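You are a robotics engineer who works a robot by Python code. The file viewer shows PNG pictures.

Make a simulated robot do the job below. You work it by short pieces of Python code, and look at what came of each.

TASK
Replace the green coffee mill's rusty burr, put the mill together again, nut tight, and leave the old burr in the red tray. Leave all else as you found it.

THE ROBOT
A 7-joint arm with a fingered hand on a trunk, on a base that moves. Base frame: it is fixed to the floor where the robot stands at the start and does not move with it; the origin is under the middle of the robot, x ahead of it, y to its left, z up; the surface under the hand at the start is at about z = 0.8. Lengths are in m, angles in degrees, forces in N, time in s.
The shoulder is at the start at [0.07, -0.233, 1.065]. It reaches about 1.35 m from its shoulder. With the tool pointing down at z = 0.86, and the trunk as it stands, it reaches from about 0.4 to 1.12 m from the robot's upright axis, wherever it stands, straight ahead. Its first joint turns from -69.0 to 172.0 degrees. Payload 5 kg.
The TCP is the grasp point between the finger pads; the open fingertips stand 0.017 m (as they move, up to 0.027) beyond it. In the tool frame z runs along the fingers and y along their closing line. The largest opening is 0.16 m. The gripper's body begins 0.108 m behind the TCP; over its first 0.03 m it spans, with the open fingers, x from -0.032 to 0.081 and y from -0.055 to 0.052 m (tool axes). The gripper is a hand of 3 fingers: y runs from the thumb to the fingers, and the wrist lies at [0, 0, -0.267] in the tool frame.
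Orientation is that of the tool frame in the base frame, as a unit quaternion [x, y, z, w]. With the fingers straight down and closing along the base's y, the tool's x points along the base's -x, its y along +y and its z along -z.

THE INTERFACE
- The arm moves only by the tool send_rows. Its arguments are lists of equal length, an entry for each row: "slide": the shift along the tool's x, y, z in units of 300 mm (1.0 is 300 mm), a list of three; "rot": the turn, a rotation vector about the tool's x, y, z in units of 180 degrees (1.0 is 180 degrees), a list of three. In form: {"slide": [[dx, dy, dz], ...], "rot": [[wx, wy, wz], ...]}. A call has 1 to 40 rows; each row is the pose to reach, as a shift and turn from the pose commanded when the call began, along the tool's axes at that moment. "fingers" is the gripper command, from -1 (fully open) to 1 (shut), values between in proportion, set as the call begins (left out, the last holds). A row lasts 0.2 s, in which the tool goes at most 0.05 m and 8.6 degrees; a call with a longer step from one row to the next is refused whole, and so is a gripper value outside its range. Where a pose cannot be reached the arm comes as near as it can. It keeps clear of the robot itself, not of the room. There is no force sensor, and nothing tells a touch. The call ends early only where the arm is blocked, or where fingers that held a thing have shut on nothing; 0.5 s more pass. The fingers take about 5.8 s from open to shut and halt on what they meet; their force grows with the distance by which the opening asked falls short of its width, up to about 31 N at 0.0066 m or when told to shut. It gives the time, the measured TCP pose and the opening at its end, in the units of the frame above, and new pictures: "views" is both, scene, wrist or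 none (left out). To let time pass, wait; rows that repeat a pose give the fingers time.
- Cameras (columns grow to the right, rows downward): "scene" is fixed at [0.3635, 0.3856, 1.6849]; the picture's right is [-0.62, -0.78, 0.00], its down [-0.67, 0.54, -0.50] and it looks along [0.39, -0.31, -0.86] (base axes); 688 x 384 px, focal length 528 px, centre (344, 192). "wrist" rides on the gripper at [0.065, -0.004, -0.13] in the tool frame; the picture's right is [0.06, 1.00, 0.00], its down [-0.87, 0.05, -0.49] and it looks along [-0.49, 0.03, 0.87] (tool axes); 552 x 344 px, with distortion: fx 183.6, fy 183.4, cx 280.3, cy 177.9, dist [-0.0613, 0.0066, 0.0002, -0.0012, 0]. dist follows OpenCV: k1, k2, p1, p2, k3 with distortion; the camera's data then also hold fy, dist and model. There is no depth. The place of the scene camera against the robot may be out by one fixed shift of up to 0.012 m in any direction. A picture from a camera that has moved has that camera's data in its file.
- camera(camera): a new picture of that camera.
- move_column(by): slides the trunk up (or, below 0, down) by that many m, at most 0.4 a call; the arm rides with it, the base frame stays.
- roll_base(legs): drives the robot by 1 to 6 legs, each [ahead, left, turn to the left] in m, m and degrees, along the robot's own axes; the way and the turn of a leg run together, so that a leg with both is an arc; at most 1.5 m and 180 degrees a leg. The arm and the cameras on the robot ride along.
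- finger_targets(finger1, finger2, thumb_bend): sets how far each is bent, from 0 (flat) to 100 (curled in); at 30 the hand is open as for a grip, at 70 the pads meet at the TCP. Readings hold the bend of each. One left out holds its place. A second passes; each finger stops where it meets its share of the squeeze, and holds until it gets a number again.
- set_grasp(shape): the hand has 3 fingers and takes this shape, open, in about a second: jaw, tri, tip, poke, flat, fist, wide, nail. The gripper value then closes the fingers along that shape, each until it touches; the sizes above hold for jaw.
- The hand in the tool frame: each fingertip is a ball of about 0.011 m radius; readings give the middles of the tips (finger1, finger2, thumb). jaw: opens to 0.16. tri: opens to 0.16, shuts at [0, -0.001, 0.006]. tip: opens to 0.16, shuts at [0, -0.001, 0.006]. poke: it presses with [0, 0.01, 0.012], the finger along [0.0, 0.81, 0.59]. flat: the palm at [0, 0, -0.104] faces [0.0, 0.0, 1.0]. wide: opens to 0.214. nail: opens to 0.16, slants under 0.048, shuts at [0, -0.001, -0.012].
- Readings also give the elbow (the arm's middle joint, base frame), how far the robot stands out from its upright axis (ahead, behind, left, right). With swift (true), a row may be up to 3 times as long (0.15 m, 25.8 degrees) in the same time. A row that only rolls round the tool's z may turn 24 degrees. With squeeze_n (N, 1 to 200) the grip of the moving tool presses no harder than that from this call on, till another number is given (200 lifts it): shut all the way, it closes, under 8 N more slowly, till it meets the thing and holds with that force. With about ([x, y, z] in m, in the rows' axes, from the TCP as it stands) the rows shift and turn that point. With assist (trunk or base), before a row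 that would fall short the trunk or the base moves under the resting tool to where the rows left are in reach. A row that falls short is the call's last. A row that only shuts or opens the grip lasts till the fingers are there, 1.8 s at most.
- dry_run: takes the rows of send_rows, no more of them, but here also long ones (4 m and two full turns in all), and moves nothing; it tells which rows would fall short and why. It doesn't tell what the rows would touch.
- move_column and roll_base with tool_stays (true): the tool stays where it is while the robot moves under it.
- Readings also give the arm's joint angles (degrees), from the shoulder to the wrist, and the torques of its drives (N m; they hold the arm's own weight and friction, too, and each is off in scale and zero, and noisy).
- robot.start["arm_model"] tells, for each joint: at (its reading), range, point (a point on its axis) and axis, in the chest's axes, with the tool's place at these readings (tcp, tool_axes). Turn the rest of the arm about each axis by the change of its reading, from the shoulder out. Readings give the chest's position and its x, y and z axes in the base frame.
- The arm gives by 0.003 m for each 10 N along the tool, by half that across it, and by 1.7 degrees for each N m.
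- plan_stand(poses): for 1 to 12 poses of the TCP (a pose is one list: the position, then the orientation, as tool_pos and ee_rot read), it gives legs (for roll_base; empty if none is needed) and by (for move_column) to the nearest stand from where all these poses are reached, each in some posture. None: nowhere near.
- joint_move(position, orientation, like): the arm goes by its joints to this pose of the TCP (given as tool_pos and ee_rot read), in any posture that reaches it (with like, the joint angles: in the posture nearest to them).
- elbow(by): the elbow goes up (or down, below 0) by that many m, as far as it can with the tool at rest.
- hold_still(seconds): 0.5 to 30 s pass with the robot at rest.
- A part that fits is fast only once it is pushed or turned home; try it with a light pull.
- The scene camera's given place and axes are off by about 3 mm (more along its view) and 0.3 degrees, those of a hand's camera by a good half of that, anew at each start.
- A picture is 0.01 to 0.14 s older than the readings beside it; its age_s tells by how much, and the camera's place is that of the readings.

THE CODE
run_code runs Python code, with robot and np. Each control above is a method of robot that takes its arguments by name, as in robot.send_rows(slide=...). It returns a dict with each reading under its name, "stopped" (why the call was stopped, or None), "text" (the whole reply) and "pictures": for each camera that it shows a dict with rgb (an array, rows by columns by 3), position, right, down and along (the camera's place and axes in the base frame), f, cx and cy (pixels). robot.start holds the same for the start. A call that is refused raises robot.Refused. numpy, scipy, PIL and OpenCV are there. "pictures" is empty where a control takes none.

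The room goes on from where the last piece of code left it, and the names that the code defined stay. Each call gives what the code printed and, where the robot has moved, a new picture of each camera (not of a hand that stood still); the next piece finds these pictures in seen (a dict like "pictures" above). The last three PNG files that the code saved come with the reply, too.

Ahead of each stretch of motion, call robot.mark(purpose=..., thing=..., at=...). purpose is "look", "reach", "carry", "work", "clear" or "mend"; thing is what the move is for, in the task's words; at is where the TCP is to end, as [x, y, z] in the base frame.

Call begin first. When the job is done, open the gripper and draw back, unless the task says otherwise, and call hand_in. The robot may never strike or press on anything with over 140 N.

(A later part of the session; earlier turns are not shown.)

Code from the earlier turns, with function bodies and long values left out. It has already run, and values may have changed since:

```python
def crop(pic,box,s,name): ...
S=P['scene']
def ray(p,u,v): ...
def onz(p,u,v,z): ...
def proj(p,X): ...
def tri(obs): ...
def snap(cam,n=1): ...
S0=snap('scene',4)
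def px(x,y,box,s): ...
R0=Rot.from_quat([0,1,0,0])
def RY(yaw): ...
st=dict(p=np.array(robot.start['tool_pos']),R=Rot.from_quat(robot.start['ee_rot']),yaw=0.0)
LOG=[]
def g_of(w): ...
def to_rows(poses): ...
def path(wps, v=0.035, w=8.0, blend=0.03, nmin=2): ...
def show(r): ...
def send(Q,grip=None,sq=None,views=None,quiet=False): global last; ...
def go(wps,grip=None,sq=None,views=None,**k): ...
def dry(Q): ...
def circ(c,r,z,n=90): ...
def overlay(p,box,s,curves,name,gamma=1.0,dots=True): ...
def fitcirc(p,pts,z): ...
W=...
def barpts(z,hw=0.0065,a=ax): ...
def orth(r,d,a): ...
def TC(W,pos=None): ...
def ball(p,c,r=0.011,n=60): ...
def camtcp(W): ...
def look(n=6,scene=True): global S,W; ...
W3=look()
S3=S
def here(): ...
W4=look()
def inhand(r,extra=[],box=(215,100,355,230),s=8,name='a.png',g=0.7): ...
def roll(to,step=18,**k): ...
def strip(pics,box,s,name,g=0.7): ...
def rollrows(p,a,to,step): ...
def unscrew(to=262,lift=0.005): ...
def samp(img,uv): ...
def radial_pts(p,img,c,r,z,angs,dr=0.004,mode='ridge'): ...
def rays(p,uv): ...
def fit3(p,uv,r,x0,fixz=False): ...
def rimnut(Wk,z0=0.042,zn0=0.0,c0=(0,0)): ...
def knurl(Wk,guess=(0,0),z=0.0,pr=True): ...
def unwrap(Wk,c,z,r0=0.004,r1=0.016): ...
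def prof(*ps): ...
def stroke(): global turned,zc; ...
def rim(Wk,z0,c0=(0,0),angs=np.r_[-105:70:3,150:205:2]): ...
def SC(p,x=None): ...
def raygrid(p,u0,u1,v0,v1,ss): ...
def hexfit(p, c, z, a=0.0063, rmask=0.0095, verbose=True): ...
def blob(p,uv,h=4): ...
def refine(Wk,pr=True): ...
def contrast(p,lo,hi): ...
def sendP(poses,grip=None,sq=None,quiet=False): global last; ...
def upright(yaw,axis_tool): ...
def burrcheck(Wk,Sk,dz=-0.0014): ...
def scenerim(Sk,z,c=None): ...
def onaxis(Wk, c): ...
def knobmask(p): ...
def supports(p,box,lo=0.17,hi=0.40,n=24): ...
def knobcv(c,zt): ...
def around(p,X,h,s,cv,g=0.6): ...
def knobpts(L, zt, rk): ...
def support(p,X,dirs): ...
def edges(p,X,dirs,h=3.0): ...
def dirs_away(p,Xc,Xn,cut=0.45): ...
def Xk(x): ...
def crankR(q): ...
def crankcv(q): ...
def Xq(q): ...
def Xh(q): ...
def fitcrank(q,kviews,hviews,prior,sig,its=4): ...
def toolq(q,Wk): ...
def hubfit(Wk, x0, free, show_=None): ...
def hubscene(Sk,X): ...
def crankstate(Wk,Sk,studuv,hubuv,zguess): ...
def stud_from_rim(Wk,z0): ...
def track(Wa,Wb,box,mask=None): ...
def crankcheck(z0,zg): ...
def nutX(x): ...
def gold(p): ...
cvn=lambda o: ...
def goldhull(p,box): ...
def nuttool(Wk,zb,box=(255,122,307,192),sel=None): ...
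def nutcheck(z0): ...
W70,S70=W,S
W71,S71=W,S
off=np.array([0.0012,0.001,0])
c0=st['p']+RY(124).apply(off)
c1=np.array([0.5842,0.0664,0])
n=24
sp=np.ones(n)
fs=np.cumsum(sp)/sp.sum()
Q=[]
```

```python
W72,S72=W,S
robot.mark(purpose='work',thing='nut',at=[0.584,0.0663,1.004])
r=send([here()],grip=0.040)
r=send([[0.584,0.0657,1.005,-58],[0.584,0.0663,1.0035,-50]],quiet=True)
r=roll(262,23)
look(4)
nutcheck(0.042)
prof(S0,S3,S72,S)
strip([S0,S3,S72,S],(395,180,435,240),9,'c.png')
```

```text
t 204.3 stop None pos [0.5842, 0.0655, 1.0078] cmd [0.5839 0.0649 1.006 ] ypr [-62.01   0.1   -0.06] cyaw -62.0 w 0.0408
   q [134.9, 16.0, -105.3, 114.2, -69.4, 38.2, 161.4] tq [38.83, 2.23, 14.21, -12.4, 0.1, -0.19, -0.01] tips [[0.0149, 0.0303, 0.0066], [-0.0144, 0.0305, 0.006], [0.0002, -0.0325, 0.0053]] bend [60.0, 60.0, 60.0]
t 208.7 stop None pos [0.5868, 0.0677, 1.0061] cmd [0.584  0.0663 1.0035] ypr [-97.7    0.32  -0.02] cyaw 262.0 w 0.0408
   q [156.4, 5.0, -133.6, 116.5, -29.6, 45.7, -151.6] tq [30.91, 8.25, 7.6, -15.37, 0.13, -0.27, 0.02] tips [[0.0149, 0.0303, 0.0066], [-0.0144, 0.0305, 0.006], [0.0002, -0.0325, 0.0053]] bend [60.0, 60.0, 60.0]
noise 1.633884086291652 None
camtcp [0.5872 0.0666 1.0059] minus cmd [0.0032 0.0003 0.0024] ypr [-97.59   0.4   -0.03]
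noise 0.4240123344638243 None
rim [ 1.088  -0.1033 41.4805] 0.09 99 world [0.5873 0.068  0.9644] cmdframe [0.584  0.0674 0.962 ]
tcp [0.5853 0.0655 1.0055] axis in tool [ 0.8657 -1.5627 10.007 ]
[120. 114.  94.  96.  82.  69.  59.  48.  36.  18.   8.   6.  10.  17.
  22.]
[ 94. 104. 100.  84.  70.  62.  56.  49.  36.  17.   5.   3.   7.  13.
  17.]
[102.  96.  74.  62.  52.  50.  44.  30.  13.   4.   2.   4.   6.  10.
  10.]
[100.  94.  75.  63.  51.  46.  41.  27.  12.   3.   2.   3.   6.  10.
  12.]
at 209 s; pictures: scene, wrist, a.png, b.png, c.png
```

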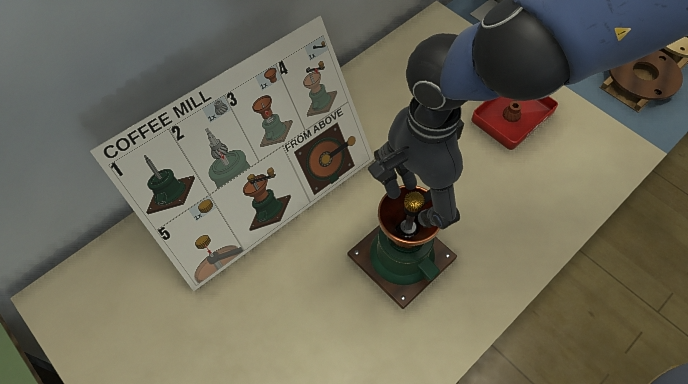

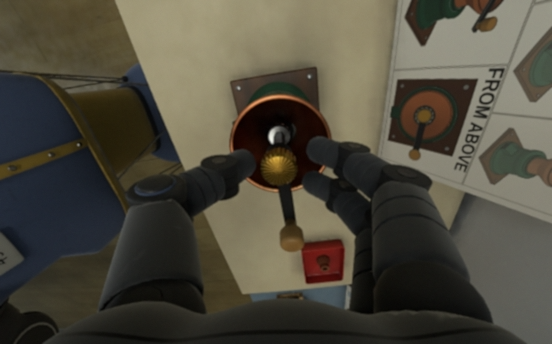

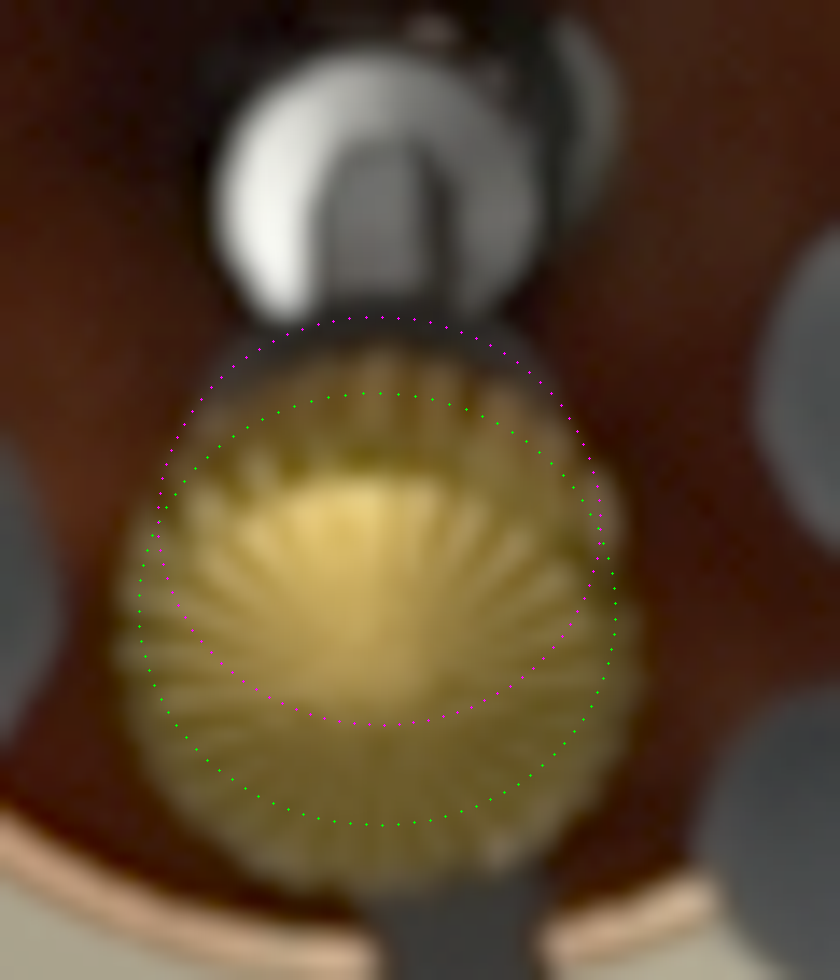

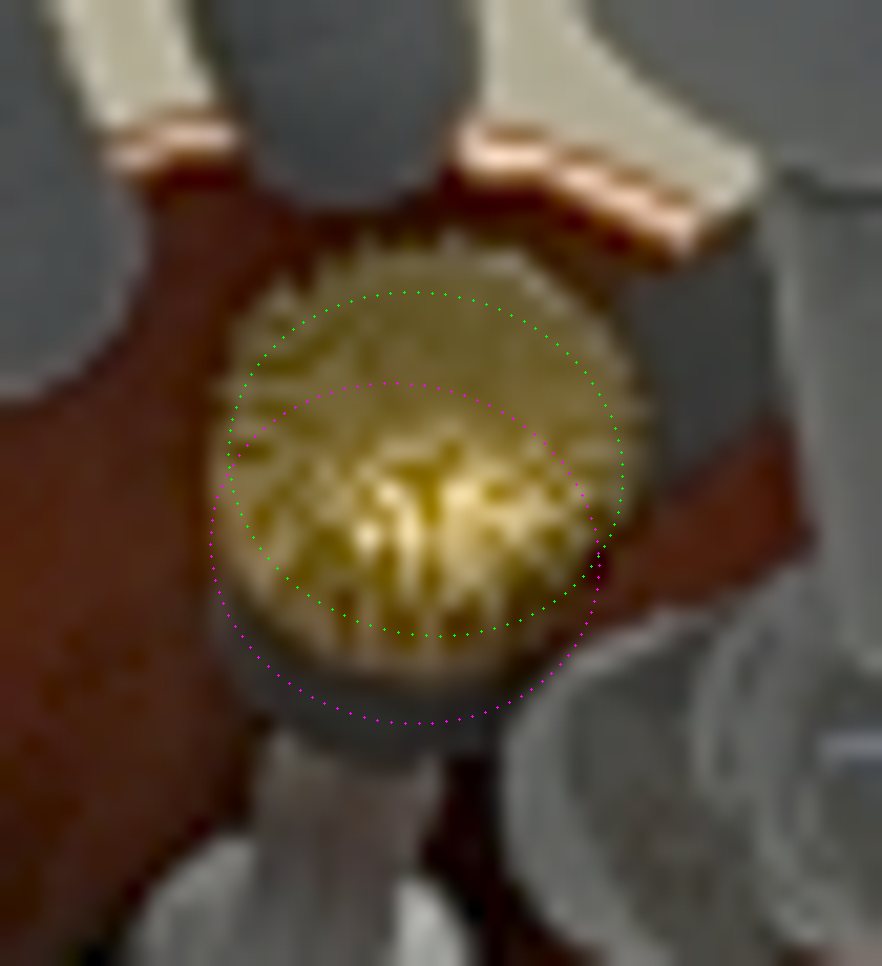

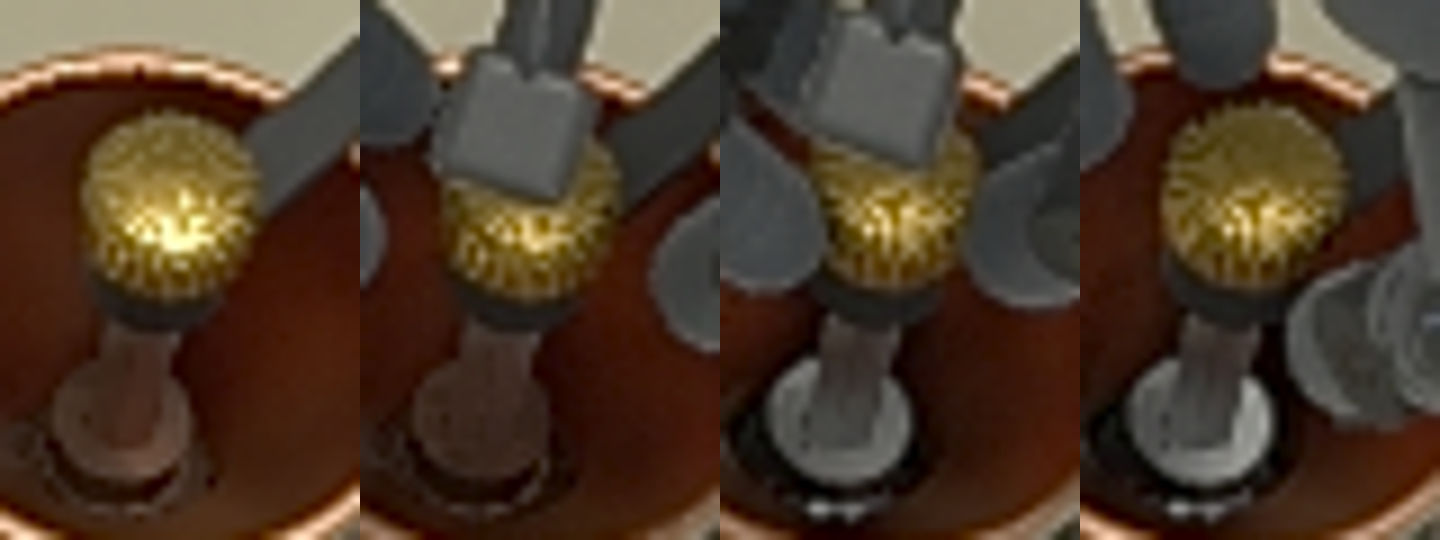

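```python
W73,S73=W,S
robot.mark(purpose='work',thing='nut',at=[0.5835,0.0663,1.003])
r=send([here()],grip=0,sq=14)
r=send([[0.5835,0.0663,1.0028,255]],quiet=True)
r=roll(-62,20)
look(4)
nutcheck(0.042)
prof(S0,S3,S72,S73,S)
strip([S0,S3,S72,S],(395,180,435,240),9,'c.png')
```

```text
t 210.9 stop None pos [0.5866, 0.0679, 1.0059] cmd [0.584  0.0663 1.0035] ypr [-97.87   0.17   0.15] cyaw 262.0 w 0.0194
   q [156.4, 4.9, -133.7, 116.5, -29.6, 45.7, -151.4] tq [30.99, 8.32, 7.4, -15.65, 0.13, 0.02, -0.02] tips [[0.015, 0.0153, 0.0062], [-0.0146, 0.0161, 0.0067], [-0.0006, -0.0244, 0.0038]] bend [68.0, 67.0, 63.0]
t 215.5 stop None pos [0.5843, 0.0675, 1.0045] cmd [0.5835 0.0663 1.0028] ypr [-62.1    0.31   0.08] cyaw -62.0 w 0.0184
   q [132.4, 16.3, -102.6, 114.0, -72.3, 36.7, 161.1] tq [39.18, 2.96, 13.82, -11.07, -0.61, -0.2, -0.07] tips [[0.015, 0.0153, 0.0062], [-0.0149, 0.0164, 0.006], [0.0004, -0.0229, 0.0042]] bend [68.0, 68.0, 64.0]
noise 4.5031616716455485 None
camtcp [0.5854 0.0664 1.0052] minus cmd [0.0019 0.0001 0.0024] ypr [-61.99   0.23   0.09]
noise 0.4247807150355297 None
rim [ 0.0741  0.7972 40.575 ] 0.11 99 world [0.586  0.0671 0.9647] cmdframe [0.5842 0.0667 0.9622]
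tcp [0.5848 0.0663 1.0046] axis in tool [ 0.6781 -0.5855 10.0019]
[120. 114.  94.  96.  82.  69.  59.  48.  36.  18.   8.   6.  10.  17.
  22.]
[ 94. 104. 100.  84.  70.  62.  56.  49.  36.  17.   5.   3.   7.  13.
  17.]
[102.  96.  74.  62.  52.  50.  44.  30.  13.   4.   2.   4.   6.  10.
  10.]
[100.  94.  75.  63.  51.  46.  41.  27.  12.   3.   2.   3.   6.  10.
  12.]
[97. 94. 78. 68. 62. 58. 51. 36. 18.  7.  2.  2.  6.  8. 10.]
at 215 s; pictures: scene, wrist, a.png, b.png, c.png
```

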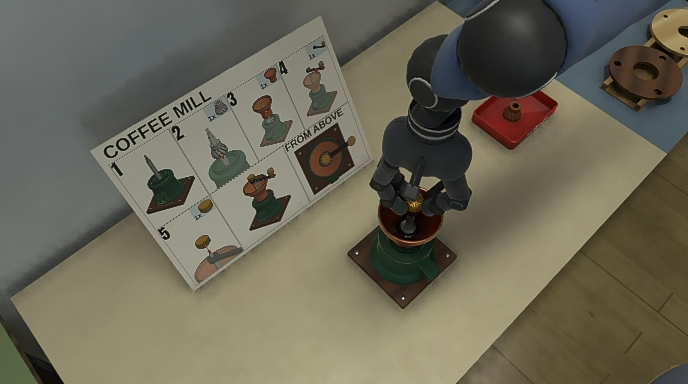

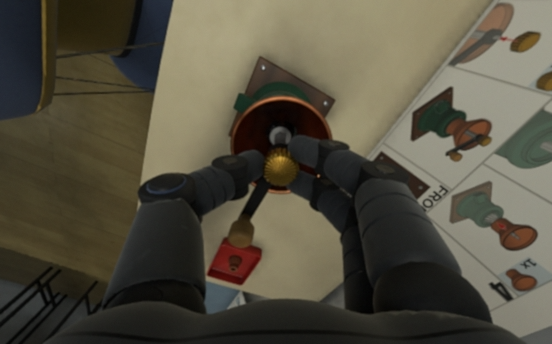

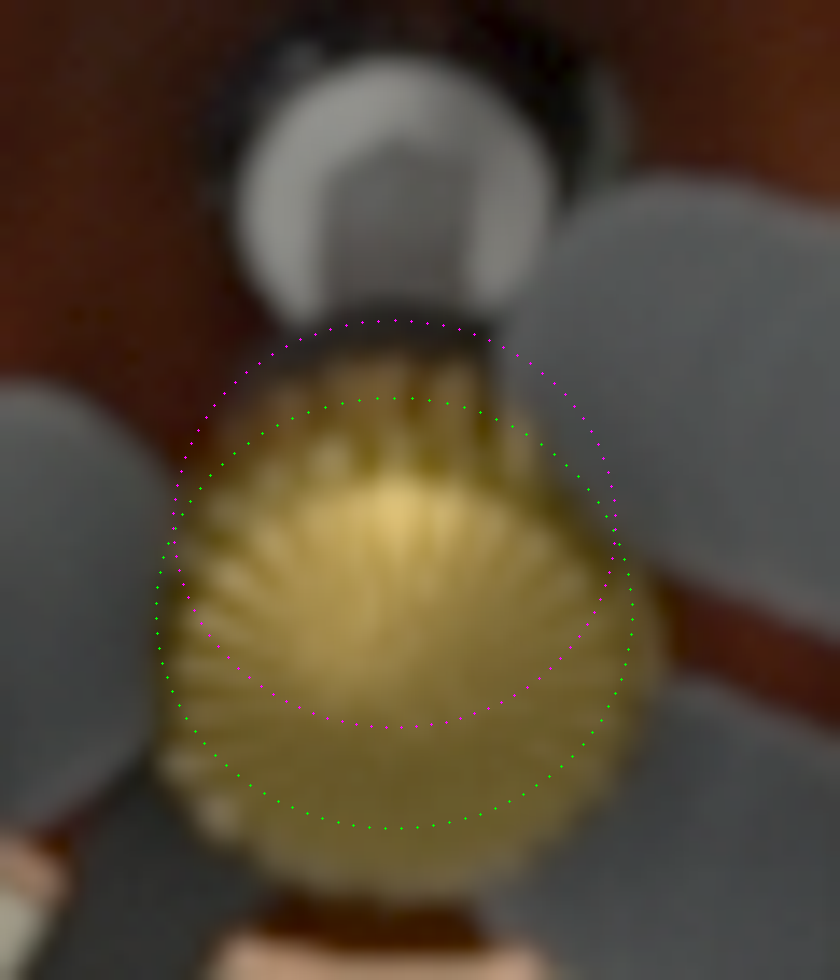

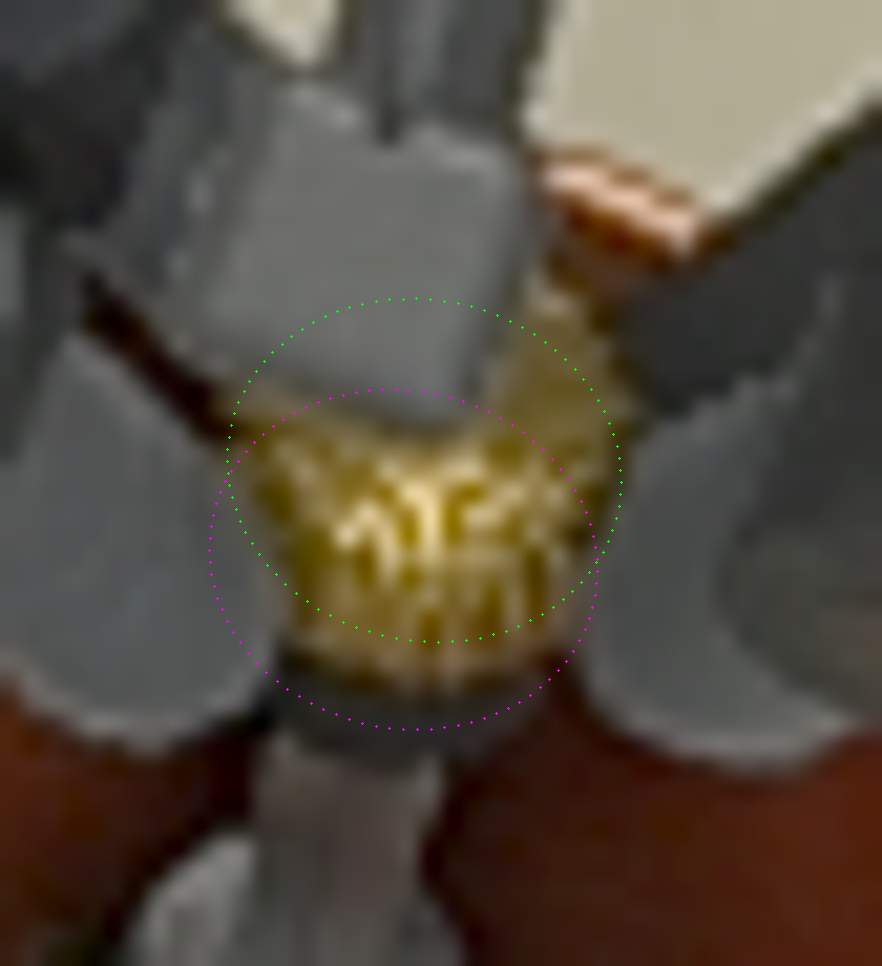

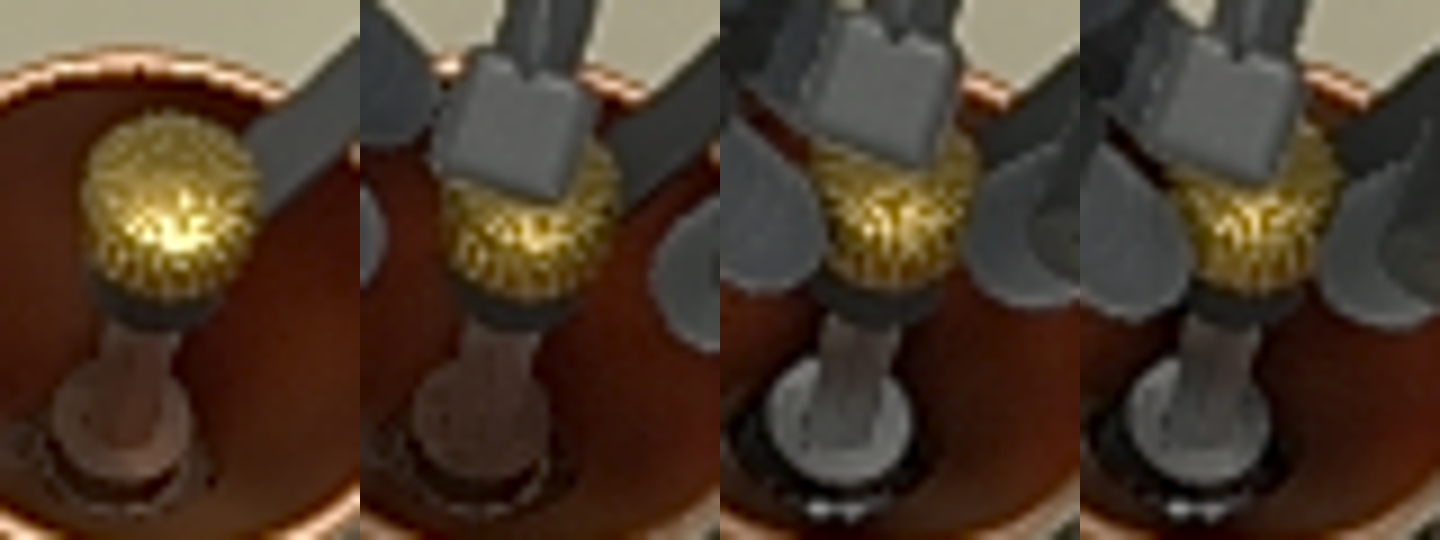

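```python
W74,S74=W,S
def stroke(z,sq=18,step=20,xy=(0.5835,0.0663)):
    robot.mark(purpose='work',thing='nut',at=[xy[0],xy[1],z])
    send([here()],grip=0.040,quiet=True)
    r=roll(262,23,quiet=True)
    if r['stopped']: return r
    r=send([[xy[0],xy[1],z,262]]*1,grip=0,sq=sq,quiet=False)
    if r['stopped']: return r
    return None
def edge(p):
    a=p['rgb'][204:219,410:414].astype(float).mean(1);d=a[:,0]-a[:,2]
    i=[k for k in range(5,12) if d[k]>=25>d[k+1]][0]
    return i+(d[i]-25)/(d[i]-d[i+1])
print([round(edge(p),2) for p in (S0,S3,S71,S72,S73,S74)])
PS=[]
for k in range(2):
    robot.mark(purpose='work',thing='nut',at=[0.5835,0.0663,1.003])
    send([here()],grip=0.040,quiet=True)
    r=roll(262,23)
    if r['stopped']: break
    r=send([here()],grip=0,sq=18)
    r=roll(-62,22)
    look(3); PS.append((W,S)); print('edge',edge(S))
    if r['stopped']: break
nutcheck(0.041)
prof(S0,S3,S72,S74,*[s for w,s in PS])
strip([S3,S74]+[s for w,s in PS],(395,180,435,240),9,'c.png')
```

```text
[np.float64(8.61), np.float64(8.58), np.float64(6.84), np.float64(7.27), np.float64(7.11), np.float64(7.62)]
t 220.3 stop None pos [0.5842, 0.0674, 1.0045] cmd [0.5835 0.0663 1.0028] ypr [-97.87   0.16  -0.01] cyaw 262.0 w 0.0402
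   q [153.9, 6.9, -130.1, 116.3, -35.2, 45.0, -153.2] tq [32.32, 7.85, 8.57, -15.31, 0.07, -0.24, 0.01] tips [[0.0147, 0.0305, 0.0074], [-0.0152, 0.0306, 0.0062], [0.0002, -0.0318, 0.0054]] bend [60.0, 60.0, 60.0]
t 222.2 stop None pos [0.583, 0.0688, 1.0044] cmd [0.5835 0.0663 1.0028] ypr [-97.87   0.15  -0.17] cyaw 262.0 w 0.0156
   q [153.9, 6.9, -130.1, 116.3, -35.2, 45.0, -153.0] tq [32.26, 9.1, 7.29, -15.65, -0.59, -0.68, 0.0] tips [[0.0156, 0.0159, 0.0061], [-0.0149, 0.0171, 0.006], [0.0011, -0.022, 0.0051]] bend [67.0, 67.0, 65.0]
t 226.0 stop None pos [0.5838, 0.0674, 1.0051] cmd [0.5835 0.0663 1.0028] ypr [-62.16   0.04  -0.16] cyaw -62.0 w 0.0155
   q [133.9, 15.9, -104.4, 114.2, -70.3, 37.4, 161.6] tq [38.94, 4.55, 13.32, -14.93, -0.53, -1.52, -0.14] tips [[0.0155, 0.0148, 0.0063], [-0.0149, 0.0171, 0.006], [0.0011, -0.022, 0.0051]] bend [68.0, 67.0, 65.0]
noise 1.8906346088500399 None
camtcp [0.5842 0.0667 1.0033] minus cmd [0.0007 0.0004 0.0005] ypr [-62.18   0.1    0.03]
noise 0.4229512374838501 None
edge 7.725806451612903
t 231.1 stop None pos [0.5837, 0.0682, 1.0052] cmd [0.5835 0.0663 1.0028] ypr [-97.95   0.41   0.05] cyaw 262.0 w 0.0409
   q [155.5, 5.7, -132.4, 116.6, -31.6, 45.3, -151.8] tq [31.15, 9.0, 7.38, -14.66, -0.09, -0.24, -0.03] tips [[0.015, 0.0299, 0.0059], [-0.0155, 0.0295, 0.0065], [0.0005, -0.0322, 0.0055]] bend [60.0, 60.0, 60.0]
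t 233.1 stop None pos [0.5846, 0.0681, 1.0042] cmd [0.5835 0.0663 1.0028] ypr [-98.19   0.24  -0.1 ] cyaw 262.0 w 0.0182
   q [155.4, 5.7, -132.4, 116.6, -31.6, 45.2, -151.7] tq [32.33, 8.6, 8.06, -15.06, 0.2, 0.12, -0.01] tips [[0.0154, 0.0175, 0.0061], [-0.0152, 0.0155, 0.0058], [-0.0002, -0.0216, 0.0045]] bend [67.0, 67.0, 64.0]
t 236.9 stop None pos [0.5846, 0.0677, 1.004] cmd [0.5835 0.0663 1.0028] ypr [-62.36  -0.14   0.22] cyaw -62.0 w 0.018
   q [133.7, 15.9, -104.1, 114.3, -70.8, 37.1, 162.0] tq [39.38, 2.08, 17.98, -12.7, 1.04, 0.13, 0.01] tips [[0.0158, 0.0168, 0.0059], [-0.0152, 0.0155, 0.0058], [-0.0002, -0.0216, 0.0045]] bend [67.0, 68.0, 64.0]
noise 3.4202930638012936 None
camtcp [0.5833 0.0649 1.004 ] minus cmd [-0.0002 -0.0014  0.0012] ypr [-62.45  -0.15   0.02]
noise 0.4231972706718346 None
edge 7.931034482758621
rim [ 0.843   1.253  39.9623] 0.11 99 world [0.5841 0.0662 0.964 ] cmdframe [0.5842 0.0676 0.9628]
tcp [0.5846 0.0657 1.004 ] axis in tool [ 1.2358 -0.1686  9.9968]
[120. 114.  94.  96.  82.  69.  59.  48.  36.  18.   8.   6.  10.  17.
  22.]
[ 94. 104. 100.  84.  70.  62.  56.  49.  36.  17.   5.   3.   7.  13.
  17.]
[102.  96.  74.  62.  52.  50.  44.  30.  13.   4.   2.   4.   6.  10.
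  10.]
[97. 94. 78. 68. 62. 58. 51. 36. 18.  7.  2.  2.  6.  8. 10.]
[103. 102.  88.  70.  55.  46.  43.  36.  21.   8.   3.   4.   6.   9.
  10.]
[108. 112. 104.  87.  69.  52.  47.  38.  24.  10.   2.   3.   7.  11.
  13.]
at 237 s; pictures: scene, wrist, a.png, b.png, c.png
```

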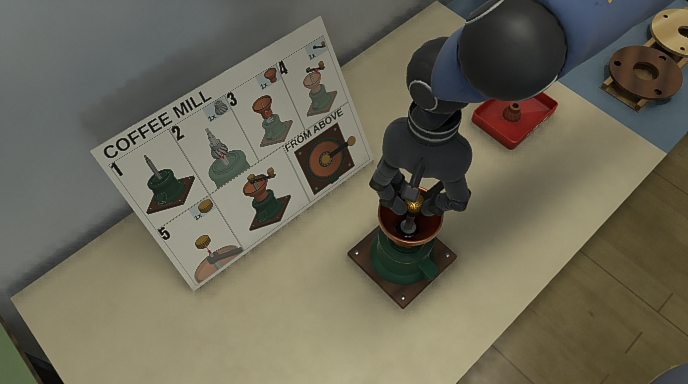

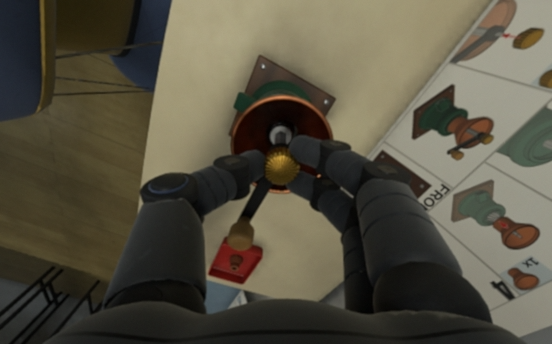

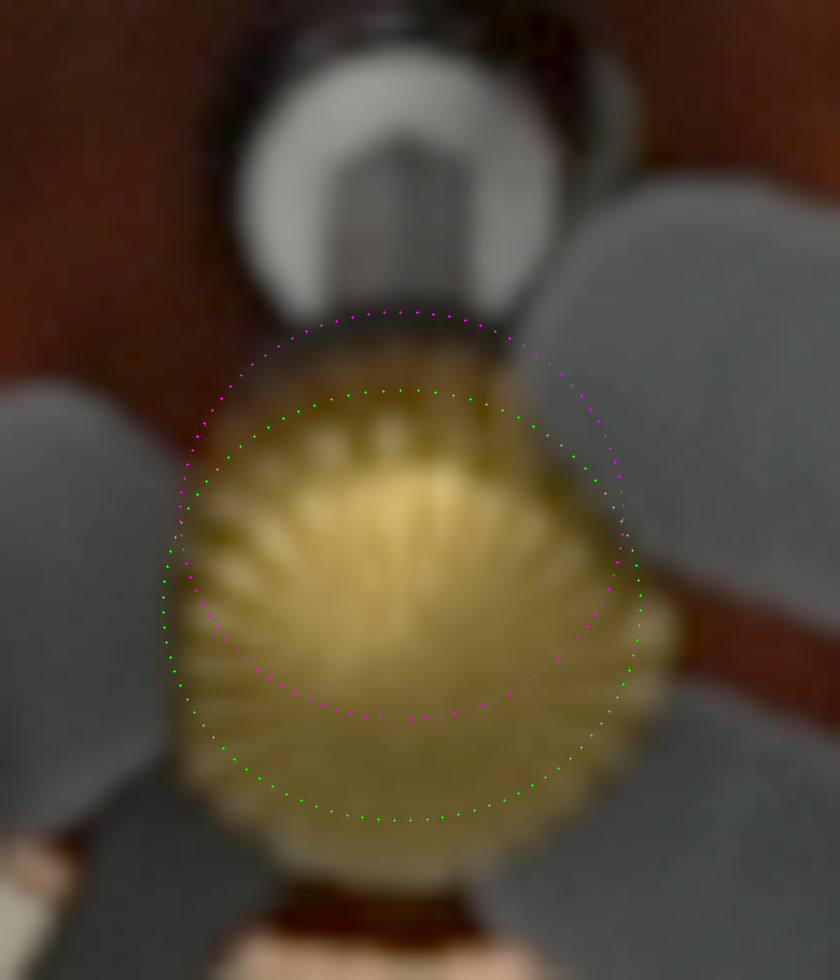

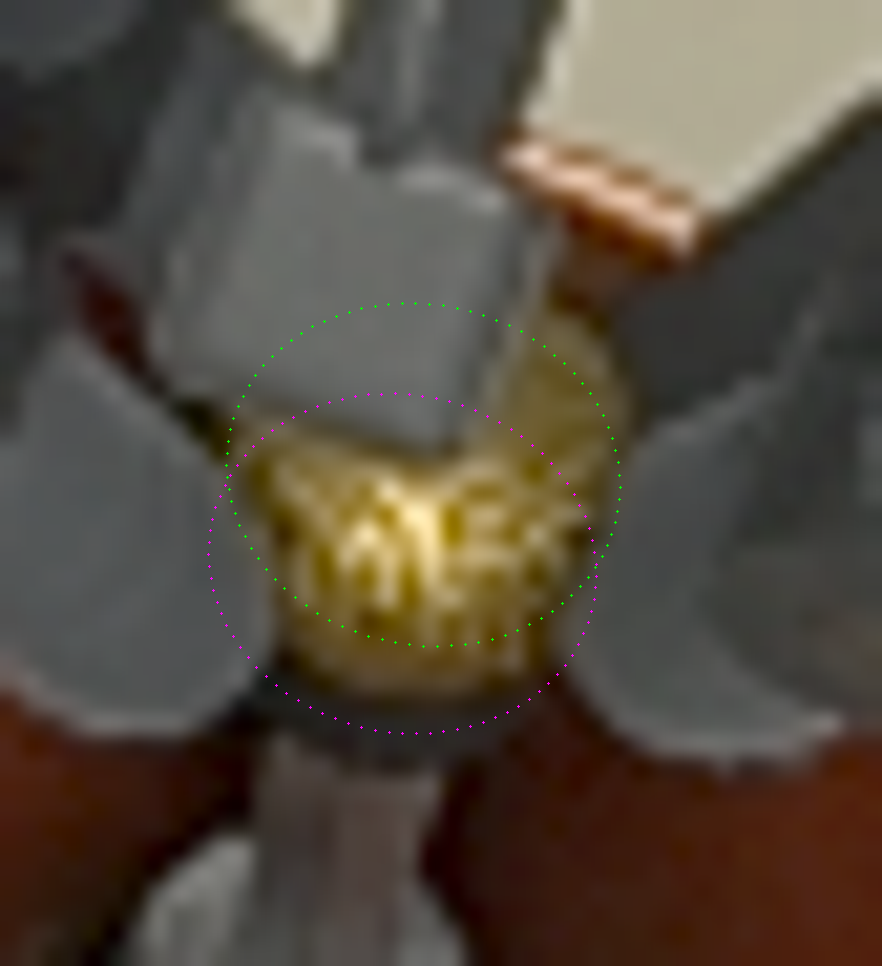

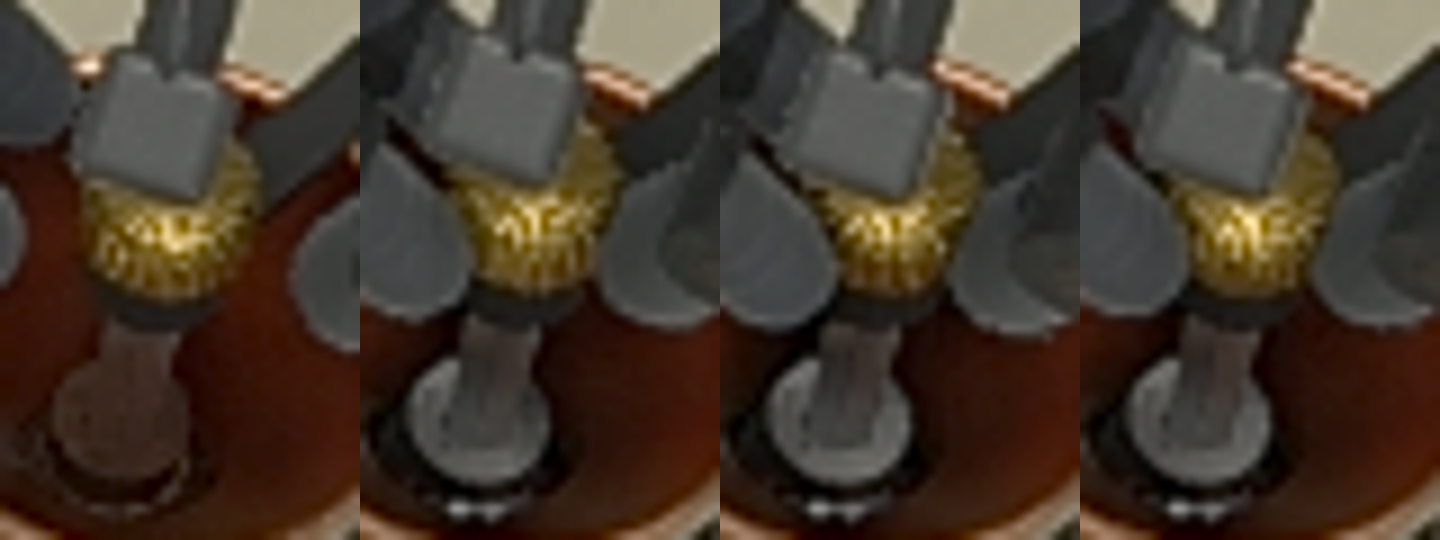

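```python
robot.mark(purpose='work',thing='nut',at=[0.5835,0.066,1.0018])
send([here()],grip=0.040,quiet=True)
send([[0.5835,0.066,1.0018,-55]],quiet=True)
r=roll(262,23)
look(3); Wo,So=W,S; print('edge open',edge(S))
r=send([here()],grip=0,sq=22)
r=roll(-62,22)
look(3); PS.append((W,S)); print('edge',edge(S))
nutcheck(0.040)
prof(S0,S3,S72,S74,*[s for w,s in PS])
strip([S0,So,S3,S],(395,150,470,235),5,'c.png')
```

```text
t 242.1 stop None pos [0.5845, 0.0676, 1.0031] cmd [0.5835 0.066  1.0018] ypr [-97.54   0.16  -0.01] cyaw 262.0 w 0.04
   q [155.0, 6.0, -131.6, 116.5, -32.9, 45.3, -152.7] tq [31.51, 7.81, 7.44, -15.54, 0.03, -0.18, 0.0] tips [[0.0151, 0.0311, 0.0075], [-0.0146, 0.031, 0.0062], [-0.0001, -0.0318, 0.0051]] bend [60.0, 60.0, 60.0]
noise 3.1797488591655227 None
camtcp [0.5843 0.0656 1.0032] minus cmd [ 0.0008 -0.0004  0.0014] ypr [-97.68   0.1   -0.14]
noise 0.42276702802002586 None
edge open 7.8545454545454545
t 244.0 stop None pos [0.5845, 0.0678, 1.0026] cmd [0.5835 0.066  1.0018] ypr [-98.03  -0.01  -0.16] cyaw 262.0 w 0.0179
   q [154.9, 6.0, -131.6, 116.6, -32.9, 45.2, -152.4] tq [31.54, 8.71, 9.08, -14.75, 0.46, -0.02, -0.02] tips [[0.0153, 0.0171, 0.0057], [-0.0146, 0.0158, 0.0057], [-0.0002, -0.0227, 0.0034]] bend [67.0, 68.0, 64.0]
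t 248.2 stop None pos [0.5838, 0.0665, 1.0032] cmd [0.5835 0.066  1.0018] ypr [-61.85   0.08   0.35] cyaw -62.0 w 0.0162
   q [133.2, 16.2, -103.6, 114.5, -71.1, 36.7, 161.3] tq [39.8, 1.72, 16.52, -13.62, 0.99, -0.19, 0.09] tips [[0.015, 0.0164, 0.0069], [-0.0146, 0.0158, 0.0057], [-0.0002, -0.0227, 0.0034]] bend [67.0, 68.0, 65.0]
noise 3.211389287792578 None
camtcp [0.583  0.0658 1.002 ] minus cmd [-0.0005 -0.0002  0.0002] ypr [-61.75   0.12   0.23]
noise 0.4234615986353359 None
edge 8.127272727272727
rim [ 1.1504  1.3723 39.2976] 0.13 99 world [0.5838 0.0676 0.9627] cmdframe [0.5842 0.0677 0.9625]
tcp [0.5846 0.0651 1.0033] axis in tool [ 1.6994  0.0609 10.0039]
[120. 114.  94.  96.  82.  69.  59.  48.  36.  18.   8.   6.  10.  17.
  22.]
[ 94. 104. 100.  84.  70.  62.  56.  49.  36.  17.   5.   3.   7.  13.
  17.]
[102.  96.  74.  62.  52.  50.  44.  30.  13.   4.   2.   4.   6.  10.
  10.]
[97. 94. 78. 68. 62. 58. 51. 36. 18.  7.  2.  2.  6.  8. 10.]
[103. 102.  88.  70.  55.  46.  43.  36.  21.   8.   3.   4.   6.   9.
  10.]
[108. 112. 104.  87.  69.  52.  47.  38.  24.  10.   2.   3.   7.  11.
  13.]
[ 92. 104. 100.  82.  62.  49.  43.  36.  27.  13.   4.   2.   6.  10.
  13.]
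at 248 s; pictures: scene, wrist, a.png, b.png, c.png
```

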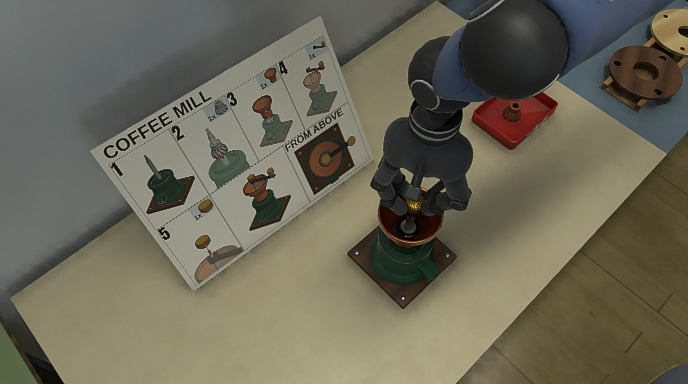

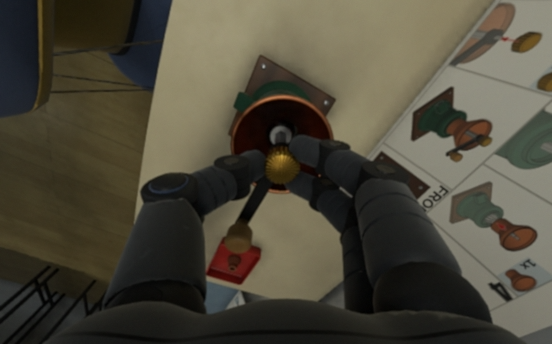

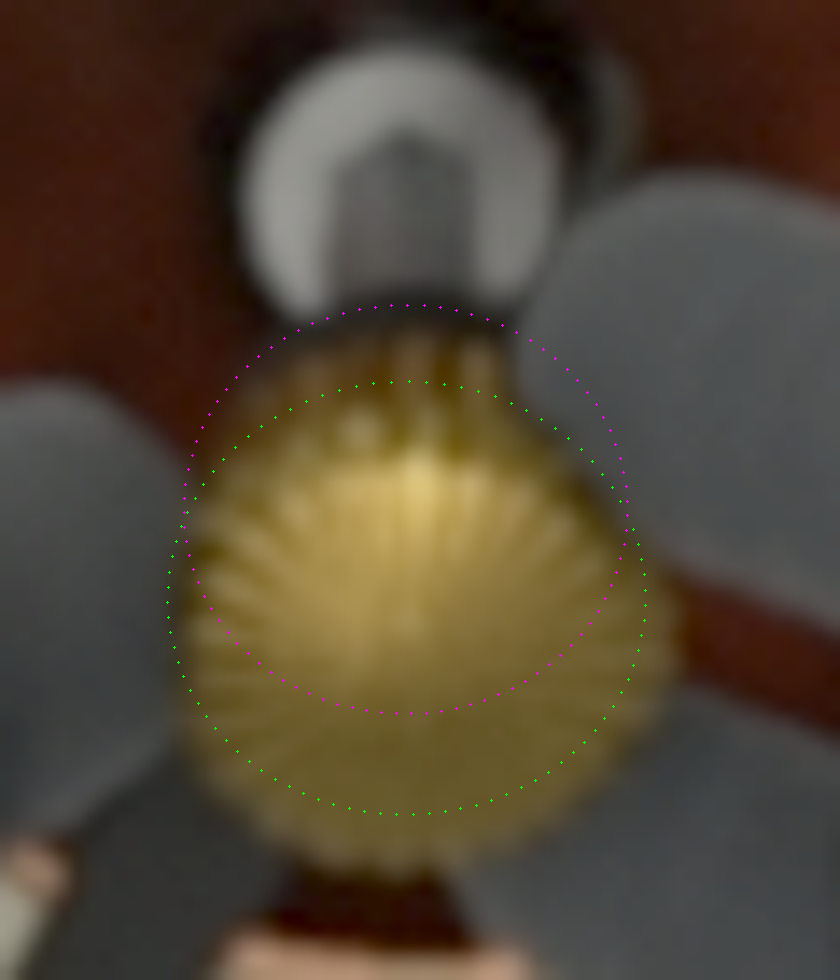

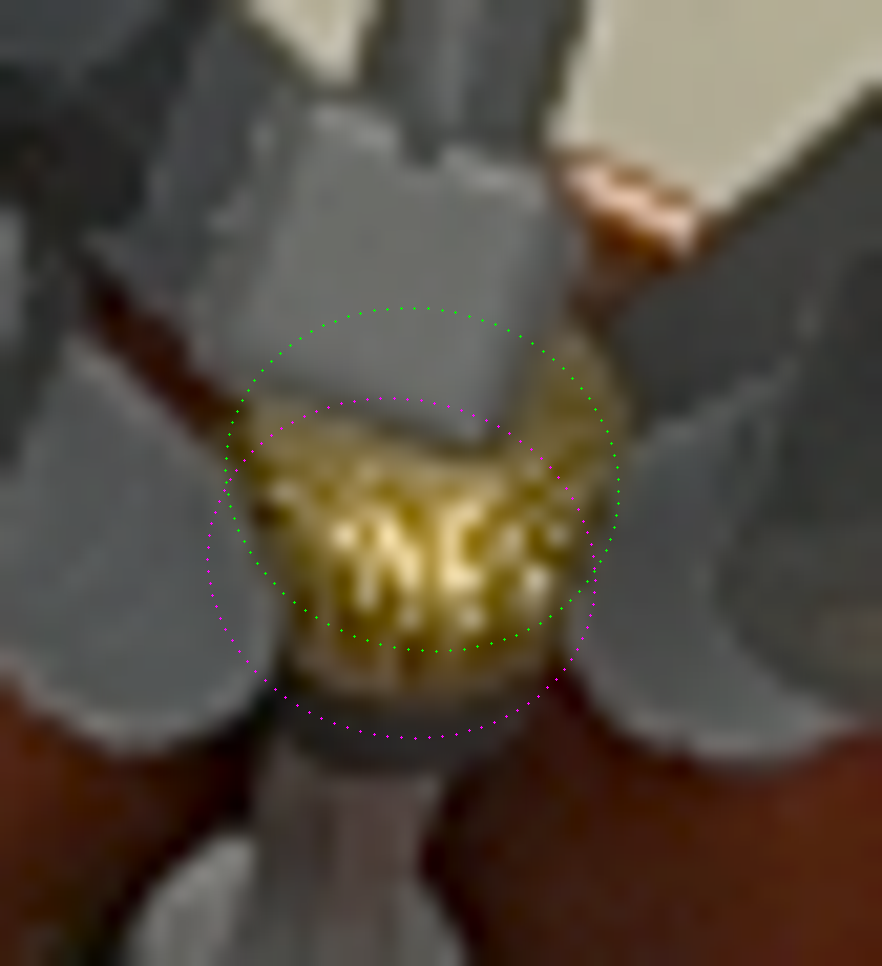

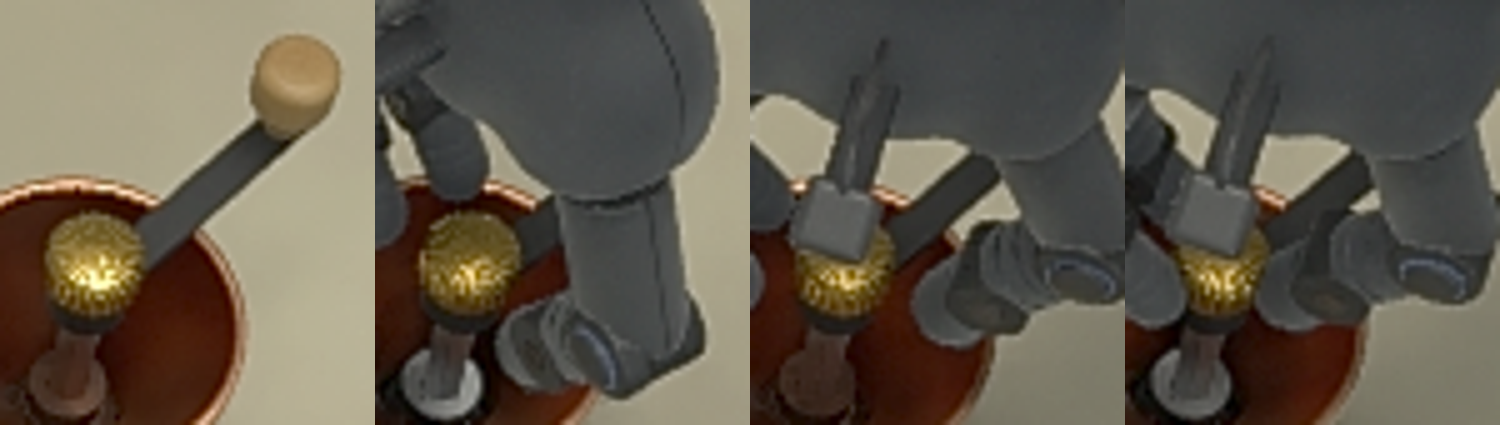

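```python
W77,S77=W,S
def knobc(Wk):
    im=Wk['rgb'].astype(float)
    return im
for Wk in (W3,W4,W74,PS[0][0],PS[1][0],W77):
    try: rimnut(Wk,0.041,0.0)
    except Exception as e: print(e)
    print((camtcp(Wk)[1]*R0.inv()).as_euler('ZYX',degrees=True).round(2))
strip([W4,W74,PS[1][0],W77],(205,120,305,270),4,'a.png',0.6)
strip([W4,W77],(205,120,305,270),8,'b.png',0.6)
for r in LOG[:16]:
    print({k:(np.round(v,2).tolist() if k!='text' else None) for k,v in r.items() if k in ('time','t','joint_torques','torques','joints')} if False else '', end='')
print(LOG[0].keys())
for r in LOG[:16]: show(r)
```

```text
rim [-0.5489 -0.2893 40.4386] 0.08 nut z in tool 0.06 above rim 40.37 world rim [0.5833 0.0667 0.9626]
[-60.21  -0.01  -0.14]
rim [-0.4159 -0.2303 40.3056] 0.09 nut z in tool -0.51 above rim 40.82 world rim [0.5833 0.0667 0.9626]
[-60.18   0.01  -0.1 ]
rim [ 0.0637  0.8154 40.6234] 0.07 nut z in tool -1.01 above rim 41.63 world rim [0.5861 0.0671 0.9646]
[-61.99   0.23   0.09]
rim [-0.4387  1.5051 39.7504] 0.09 nut z in tool -1.55 above rim 41.3 world rim [0.5858 0.0671 0.9635]
[-62.18   0.1    0.03]
rim [ 0.84    1.2905 40.0156] 0.07 nut z in tool -1.35 above rim 41.36 world rim [0.5841 0.0662 0.964 ]
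[-62.45  -0.15   0.02]
rim [ 1.1425  1.3834 39.3436] 0.1 nut z in tool -0.2 above rim 39.55 world rim [0.5838 0.0676 0.9626]
[-61.75   0.12   0.23]
dict_keys(['stopped', 'text', 'time_s', 'tool_pos', 'ee_rot', 'grip_width', 'shape', 'bend', 'fingertips', 'joint angles', 'joint torques', 'elbow', "joints allow a turn about the tool's z of", 'trunk travel left (down, up)', 'robot x, y, heading', 'stands out', 'chest position', 'chest axes', 'pictures'])
t 3.1 stop None pos [0.5118, 0.0877, 1.0693] cmd [0.5835 0.066  1.0018] ypr [0.   0.11 0.  ] cyaw -62.0 w 0.0893
   q [140.4, 15.5, -99.5, 117.3, -69.1, 44.7, 106.2] tq [33.73, 3.8, 13.4, -13.07, 0.16, -0.34, 0.03] tips [[0.0147, 0.0548, 0.0054], [-0.0147, 0.055, 0.0063], [0.0001, -0.0575, 0.0051]] bend [48.0, 48.0, 48.0]
t 5.1 stop None pos [0.5822, 0.0635, 1.0372] cmd [0.5835 0.066  1.0018] ypr [-47.8    0.21  -0.09] cyaw -62.0 w 0.0519
   q [137.0, 16.2, -104.8, 113.0, -70.6, 40.9, 145.8] tq [37.68, 2.19, 14.18, -11.86, 0.05, -0.26, -0.04] tips [[0.0152, 0.0366, 0.006], [-0.0152, 0.0369, 0.0059], [0.0002, -0.0386, 0.0048]] bend [57.0, 57.0, 57.0]
t 6.3 stop None pos [0.5845, 0.069, 1.0044] cmd [0.5835 0.066  1.0018] ypr [-60.     0.04  -0.16] cyaw -62.0 w 0.0422
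   q [134.1, 15.7, -104.6, 114.1, -70.1, 37.7, 159.7] tq [38.99, 3.49, 15.0, -11.78, 0.15, -0.23, 0.0] tips [[0.015, 0.0311, 0.0058], [-0.0151, 0.0313, 0.0063], [-0.0002, -0.0334, 0.0052]] bend [60.0, 60.0, 59.0]
t 8.4 stop None pos [0.5845, 0.0688, 1.0043] cmd [0.5835 0.066  1.0018] ypr [-60.     0.04  -0.16] cyaw -62.0 w 0.0183
   q [134.1, 15.8, -104.6, 114.1, -70.1, 37.6, 159.7] tq [38.95, 3.41, 14.13, -11.66, -0.37, -0.13, 0.04] tips [[0.0143, 0.0152, 0.0059], [-0.0149, 0.0166, 0.0055], [0.0002, -0.0221, 0.0049]] bend [68.0, 67.0, 64.0]
t 11.2 stop None pos [0.5849, 0.0666, 1.0046] cmd [0.5835 0.066  1.0018] ypr [100.14   0.16   0.01] cyaw -62.0 w 0.0182
   q [145.4, 11.9, -119.0, 115.3, -52.1, 42.4, 3.6] tq [36.18, 4.4, 15.24, -14.3, 1.84, -0.11, 0.1] tips [[0.0155, 0.0142, 0.006], [-0.0151, 0.0162, 0.0069], [0.0002, -0.0221, 0.0049]] bend [69.0, 67.0, 64.0]
t 13.6 stop None pos [0.5844, 0.069, 1.0045] cmd [0.5835 0.066  1.0018] ypr [-97.7   -0.08   0.09] cyaw -62.0 w 0.0183
   q [149.8, 9.7, -124.5, 115.9, -43.8, 43.7, -155.9] tq [35.32, 6.95, 9.36, -14.5, -1.03, 0.5, -0.12] tips [[0.0155, 0.0142, 0.006], [-0.0151, 0.0162, 0.0069], [0.0002, -0.0221, 0.0049]] bend [69.0, 67.0, 64.0]
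t 14.3 stop None pos [0.5845, 0.0681, 1.0068] cmd [0.5835 0.066  1.0018] ypr [-97.87   0.     0.  ] cyaw -62.0 w 0.0184
   q [149.9, 9.7, -124.3, 115.9, -43.9, 43.8, -155.8] tq [38.86, 9.78, 11.43, -15.58, -0.8, 0.73, 0.03] tips [[0.0155, 0.0142, 0.006], [-0.0151, 0.0162, 0.0069], [0.0002, -0.0221, 0.0049]] bend [69.0, 67.0, 64.0]
t 15.4 stop None pos [0.5848, 0.0685, 1.0056] cmd [0.5835 0.066  1.0018] ypr [-98.19   0.08  -0.09] cyaw -62.0 w 0.0413
   q [149.7, 9.7, -124.4, 115.9, -44.0, 43.7, -155.6] tq [32.8, 5.25, 11.08, -14.82, 0.04, -0.22, 0.02] tips [[0.014, 0.0323, 0.0058], [-0.0149, 0.0299, 0.0057], [0.0002, -0.0321, 0.0055]] bend [60.0, 60.0, 60.0]
t 19.2 stop None pos [0.584, 0.0682, 1.0051] cmd [0.5835 0.066  1.0018] ypr [-57.8   -0.1    0.06] cyaw -62.0 w 0.0413
   q [133.1, 16.0, -103.2, 114.1, -71.7, 36.9, 157.2] tq [38.4, 3.2, 14.94, -11.6, 0.24, -0.25, 0.04] tips [[0.0156, 0.0311, 0.0064], [-0.0149, 0.0299, 0.0057], [0.0002, -0.0321, 0.0055]] bend [60.0, 60.0, 60.0]
t 21.4 stop None pos [0.5836, 0.068, 1.0049] cmd [0.5835 0.066  1.0018] ypr [-57.9   -0.04   0.16] cyaw -62.0 w 0.0177
   q [133.0, 16.0, -103.1, 114.2, -71.8, 36.9, 157.3] tq [39.64, 3.0, 15.53, -12.37, 0.25, -0.38, -0.04] tips [[0.0147, 0.0154, 0.0058], [-0.0141, 0.0178, 0.0063], [-0.0002, -0.0221, 0.0058]] bend [68.0, 67.0, 65.0]
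t 25.4 stop None pos [0.5851, 0.0693, 1.0069] cmd [0.5835 0.066  1.0018] ypr [-97.54   0.09   0.08] cyaw -62.0 w 0.0171
   q [153.2, 7.8, -128.6, 116.4, -37.4, 44.7, -154.1] tq [37.46, 9.97, 9.58, -17.66, -0.99, 0.31, -0.03] tips [[0.0147, 0.0154, 0.0058], [-0.0153, 0.0171, 0.0062], [0.0002, -0.022, 0.0038]] bend [68.0, 67.0, 65.0]
t 26.5 stop None pos [0.5848, 0.0688, 1.0069] cmd [0.5835 0.066  1.0018] ypr [-97.86   0.33   0.14] cyaw -62.0 w 0.0412
   q [151.1, 9.2, -126.0, 116.2, -41.4, 44.1, -155.0] tq [32.53, 6.55, 9.92, -14.68, 0.11, -0.12, -0.04] tips [[0.0145, 0.0316, 0.0058], [-0.0152, 0.0301, 0.0056], [0.0009, -0.0326, 0.0042]] bend [60.0, 60.0, 60.0]
t 30.2 stop None pos [0.5849, 0.0689, 1.0066] cmd [0.5835 0.066  1.0018] ypr [-58.31   0.     0.  ] cyaw -62.0 w 0.0412
   q [132.7, 16.2, -102.6, 113.9, -72.4, 37.1, 157.3] tq [37.66, 2.11, 13.83, -12.14, 0.18, -0.21, -0.04] tips [[0.0145, 0.0316, 0.0058], [-0.0148, 0.0309, 0.0063], [0.0009, -0.0326, 0.0042]] bend [60.0, 60.0, 60.0]
t 32.2 stop None pos [0.5838, 0.0678, 1.0049] cmd [0.5835 0.066  1.0018] ypr [-58.05   0.21   0.14] cyaw -62.0 w 0.0181
   q [132.6, 16.3, -102.6, 114.1, -72.3, 36.9, 157.1] tq [38.93, 3.13, 15.3, -11.89, 0.01, -0.06, 0.02] tips [[0.0147, 0.016, 0.0056], [-0.0159, 0.0173, 0.0065], [0.0004, -0.0221, 0.0042]] bend [67.0, 67.0, 65.0]
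t 36.3 stop None pos [0.583, 0.07, 1.0086] cmd [0.5835 0.066  1.0018] ypr [-97.46   0.08  -0.09] cyaw -62.0 w 0.0158
   q [154.4, 6.9, -130.2, 116.4, -34.7, 45.3, -153.2] tq [34.44, 10.11, 9.36, -14.8, -0.09, 0.94, -0.05] tips [[0.0147, 0.016, 0.0056], [-0.0157, 0.0179, 0.0071], [0.0003, -0.0201, 0.0038]] bend [68.0, 66.0, 65.0]
t 37.0 stop None pos [0.584, 0.0693, 1.0088] cmd [0.5835 0.066  1.0018] ypr [-97.54   0.08  -0.09] cyaw -62.0 w 0.0155
   q [152.6, 8.3, -127.5, 116.2, -38.8, 45.0, -154.4] tq [37.8, 9.5, 11.21, -17.64, -0.03, 0.66, -0.01] tips [[0.0147, 0.016, 0.0056], [-0.0157, 0.0179, 0.0071], [0.0003, -0.0201, 0.0038]] bend [67.0, 66.0, 65.0]
at 248 s; pictures: a.png, b.png
```

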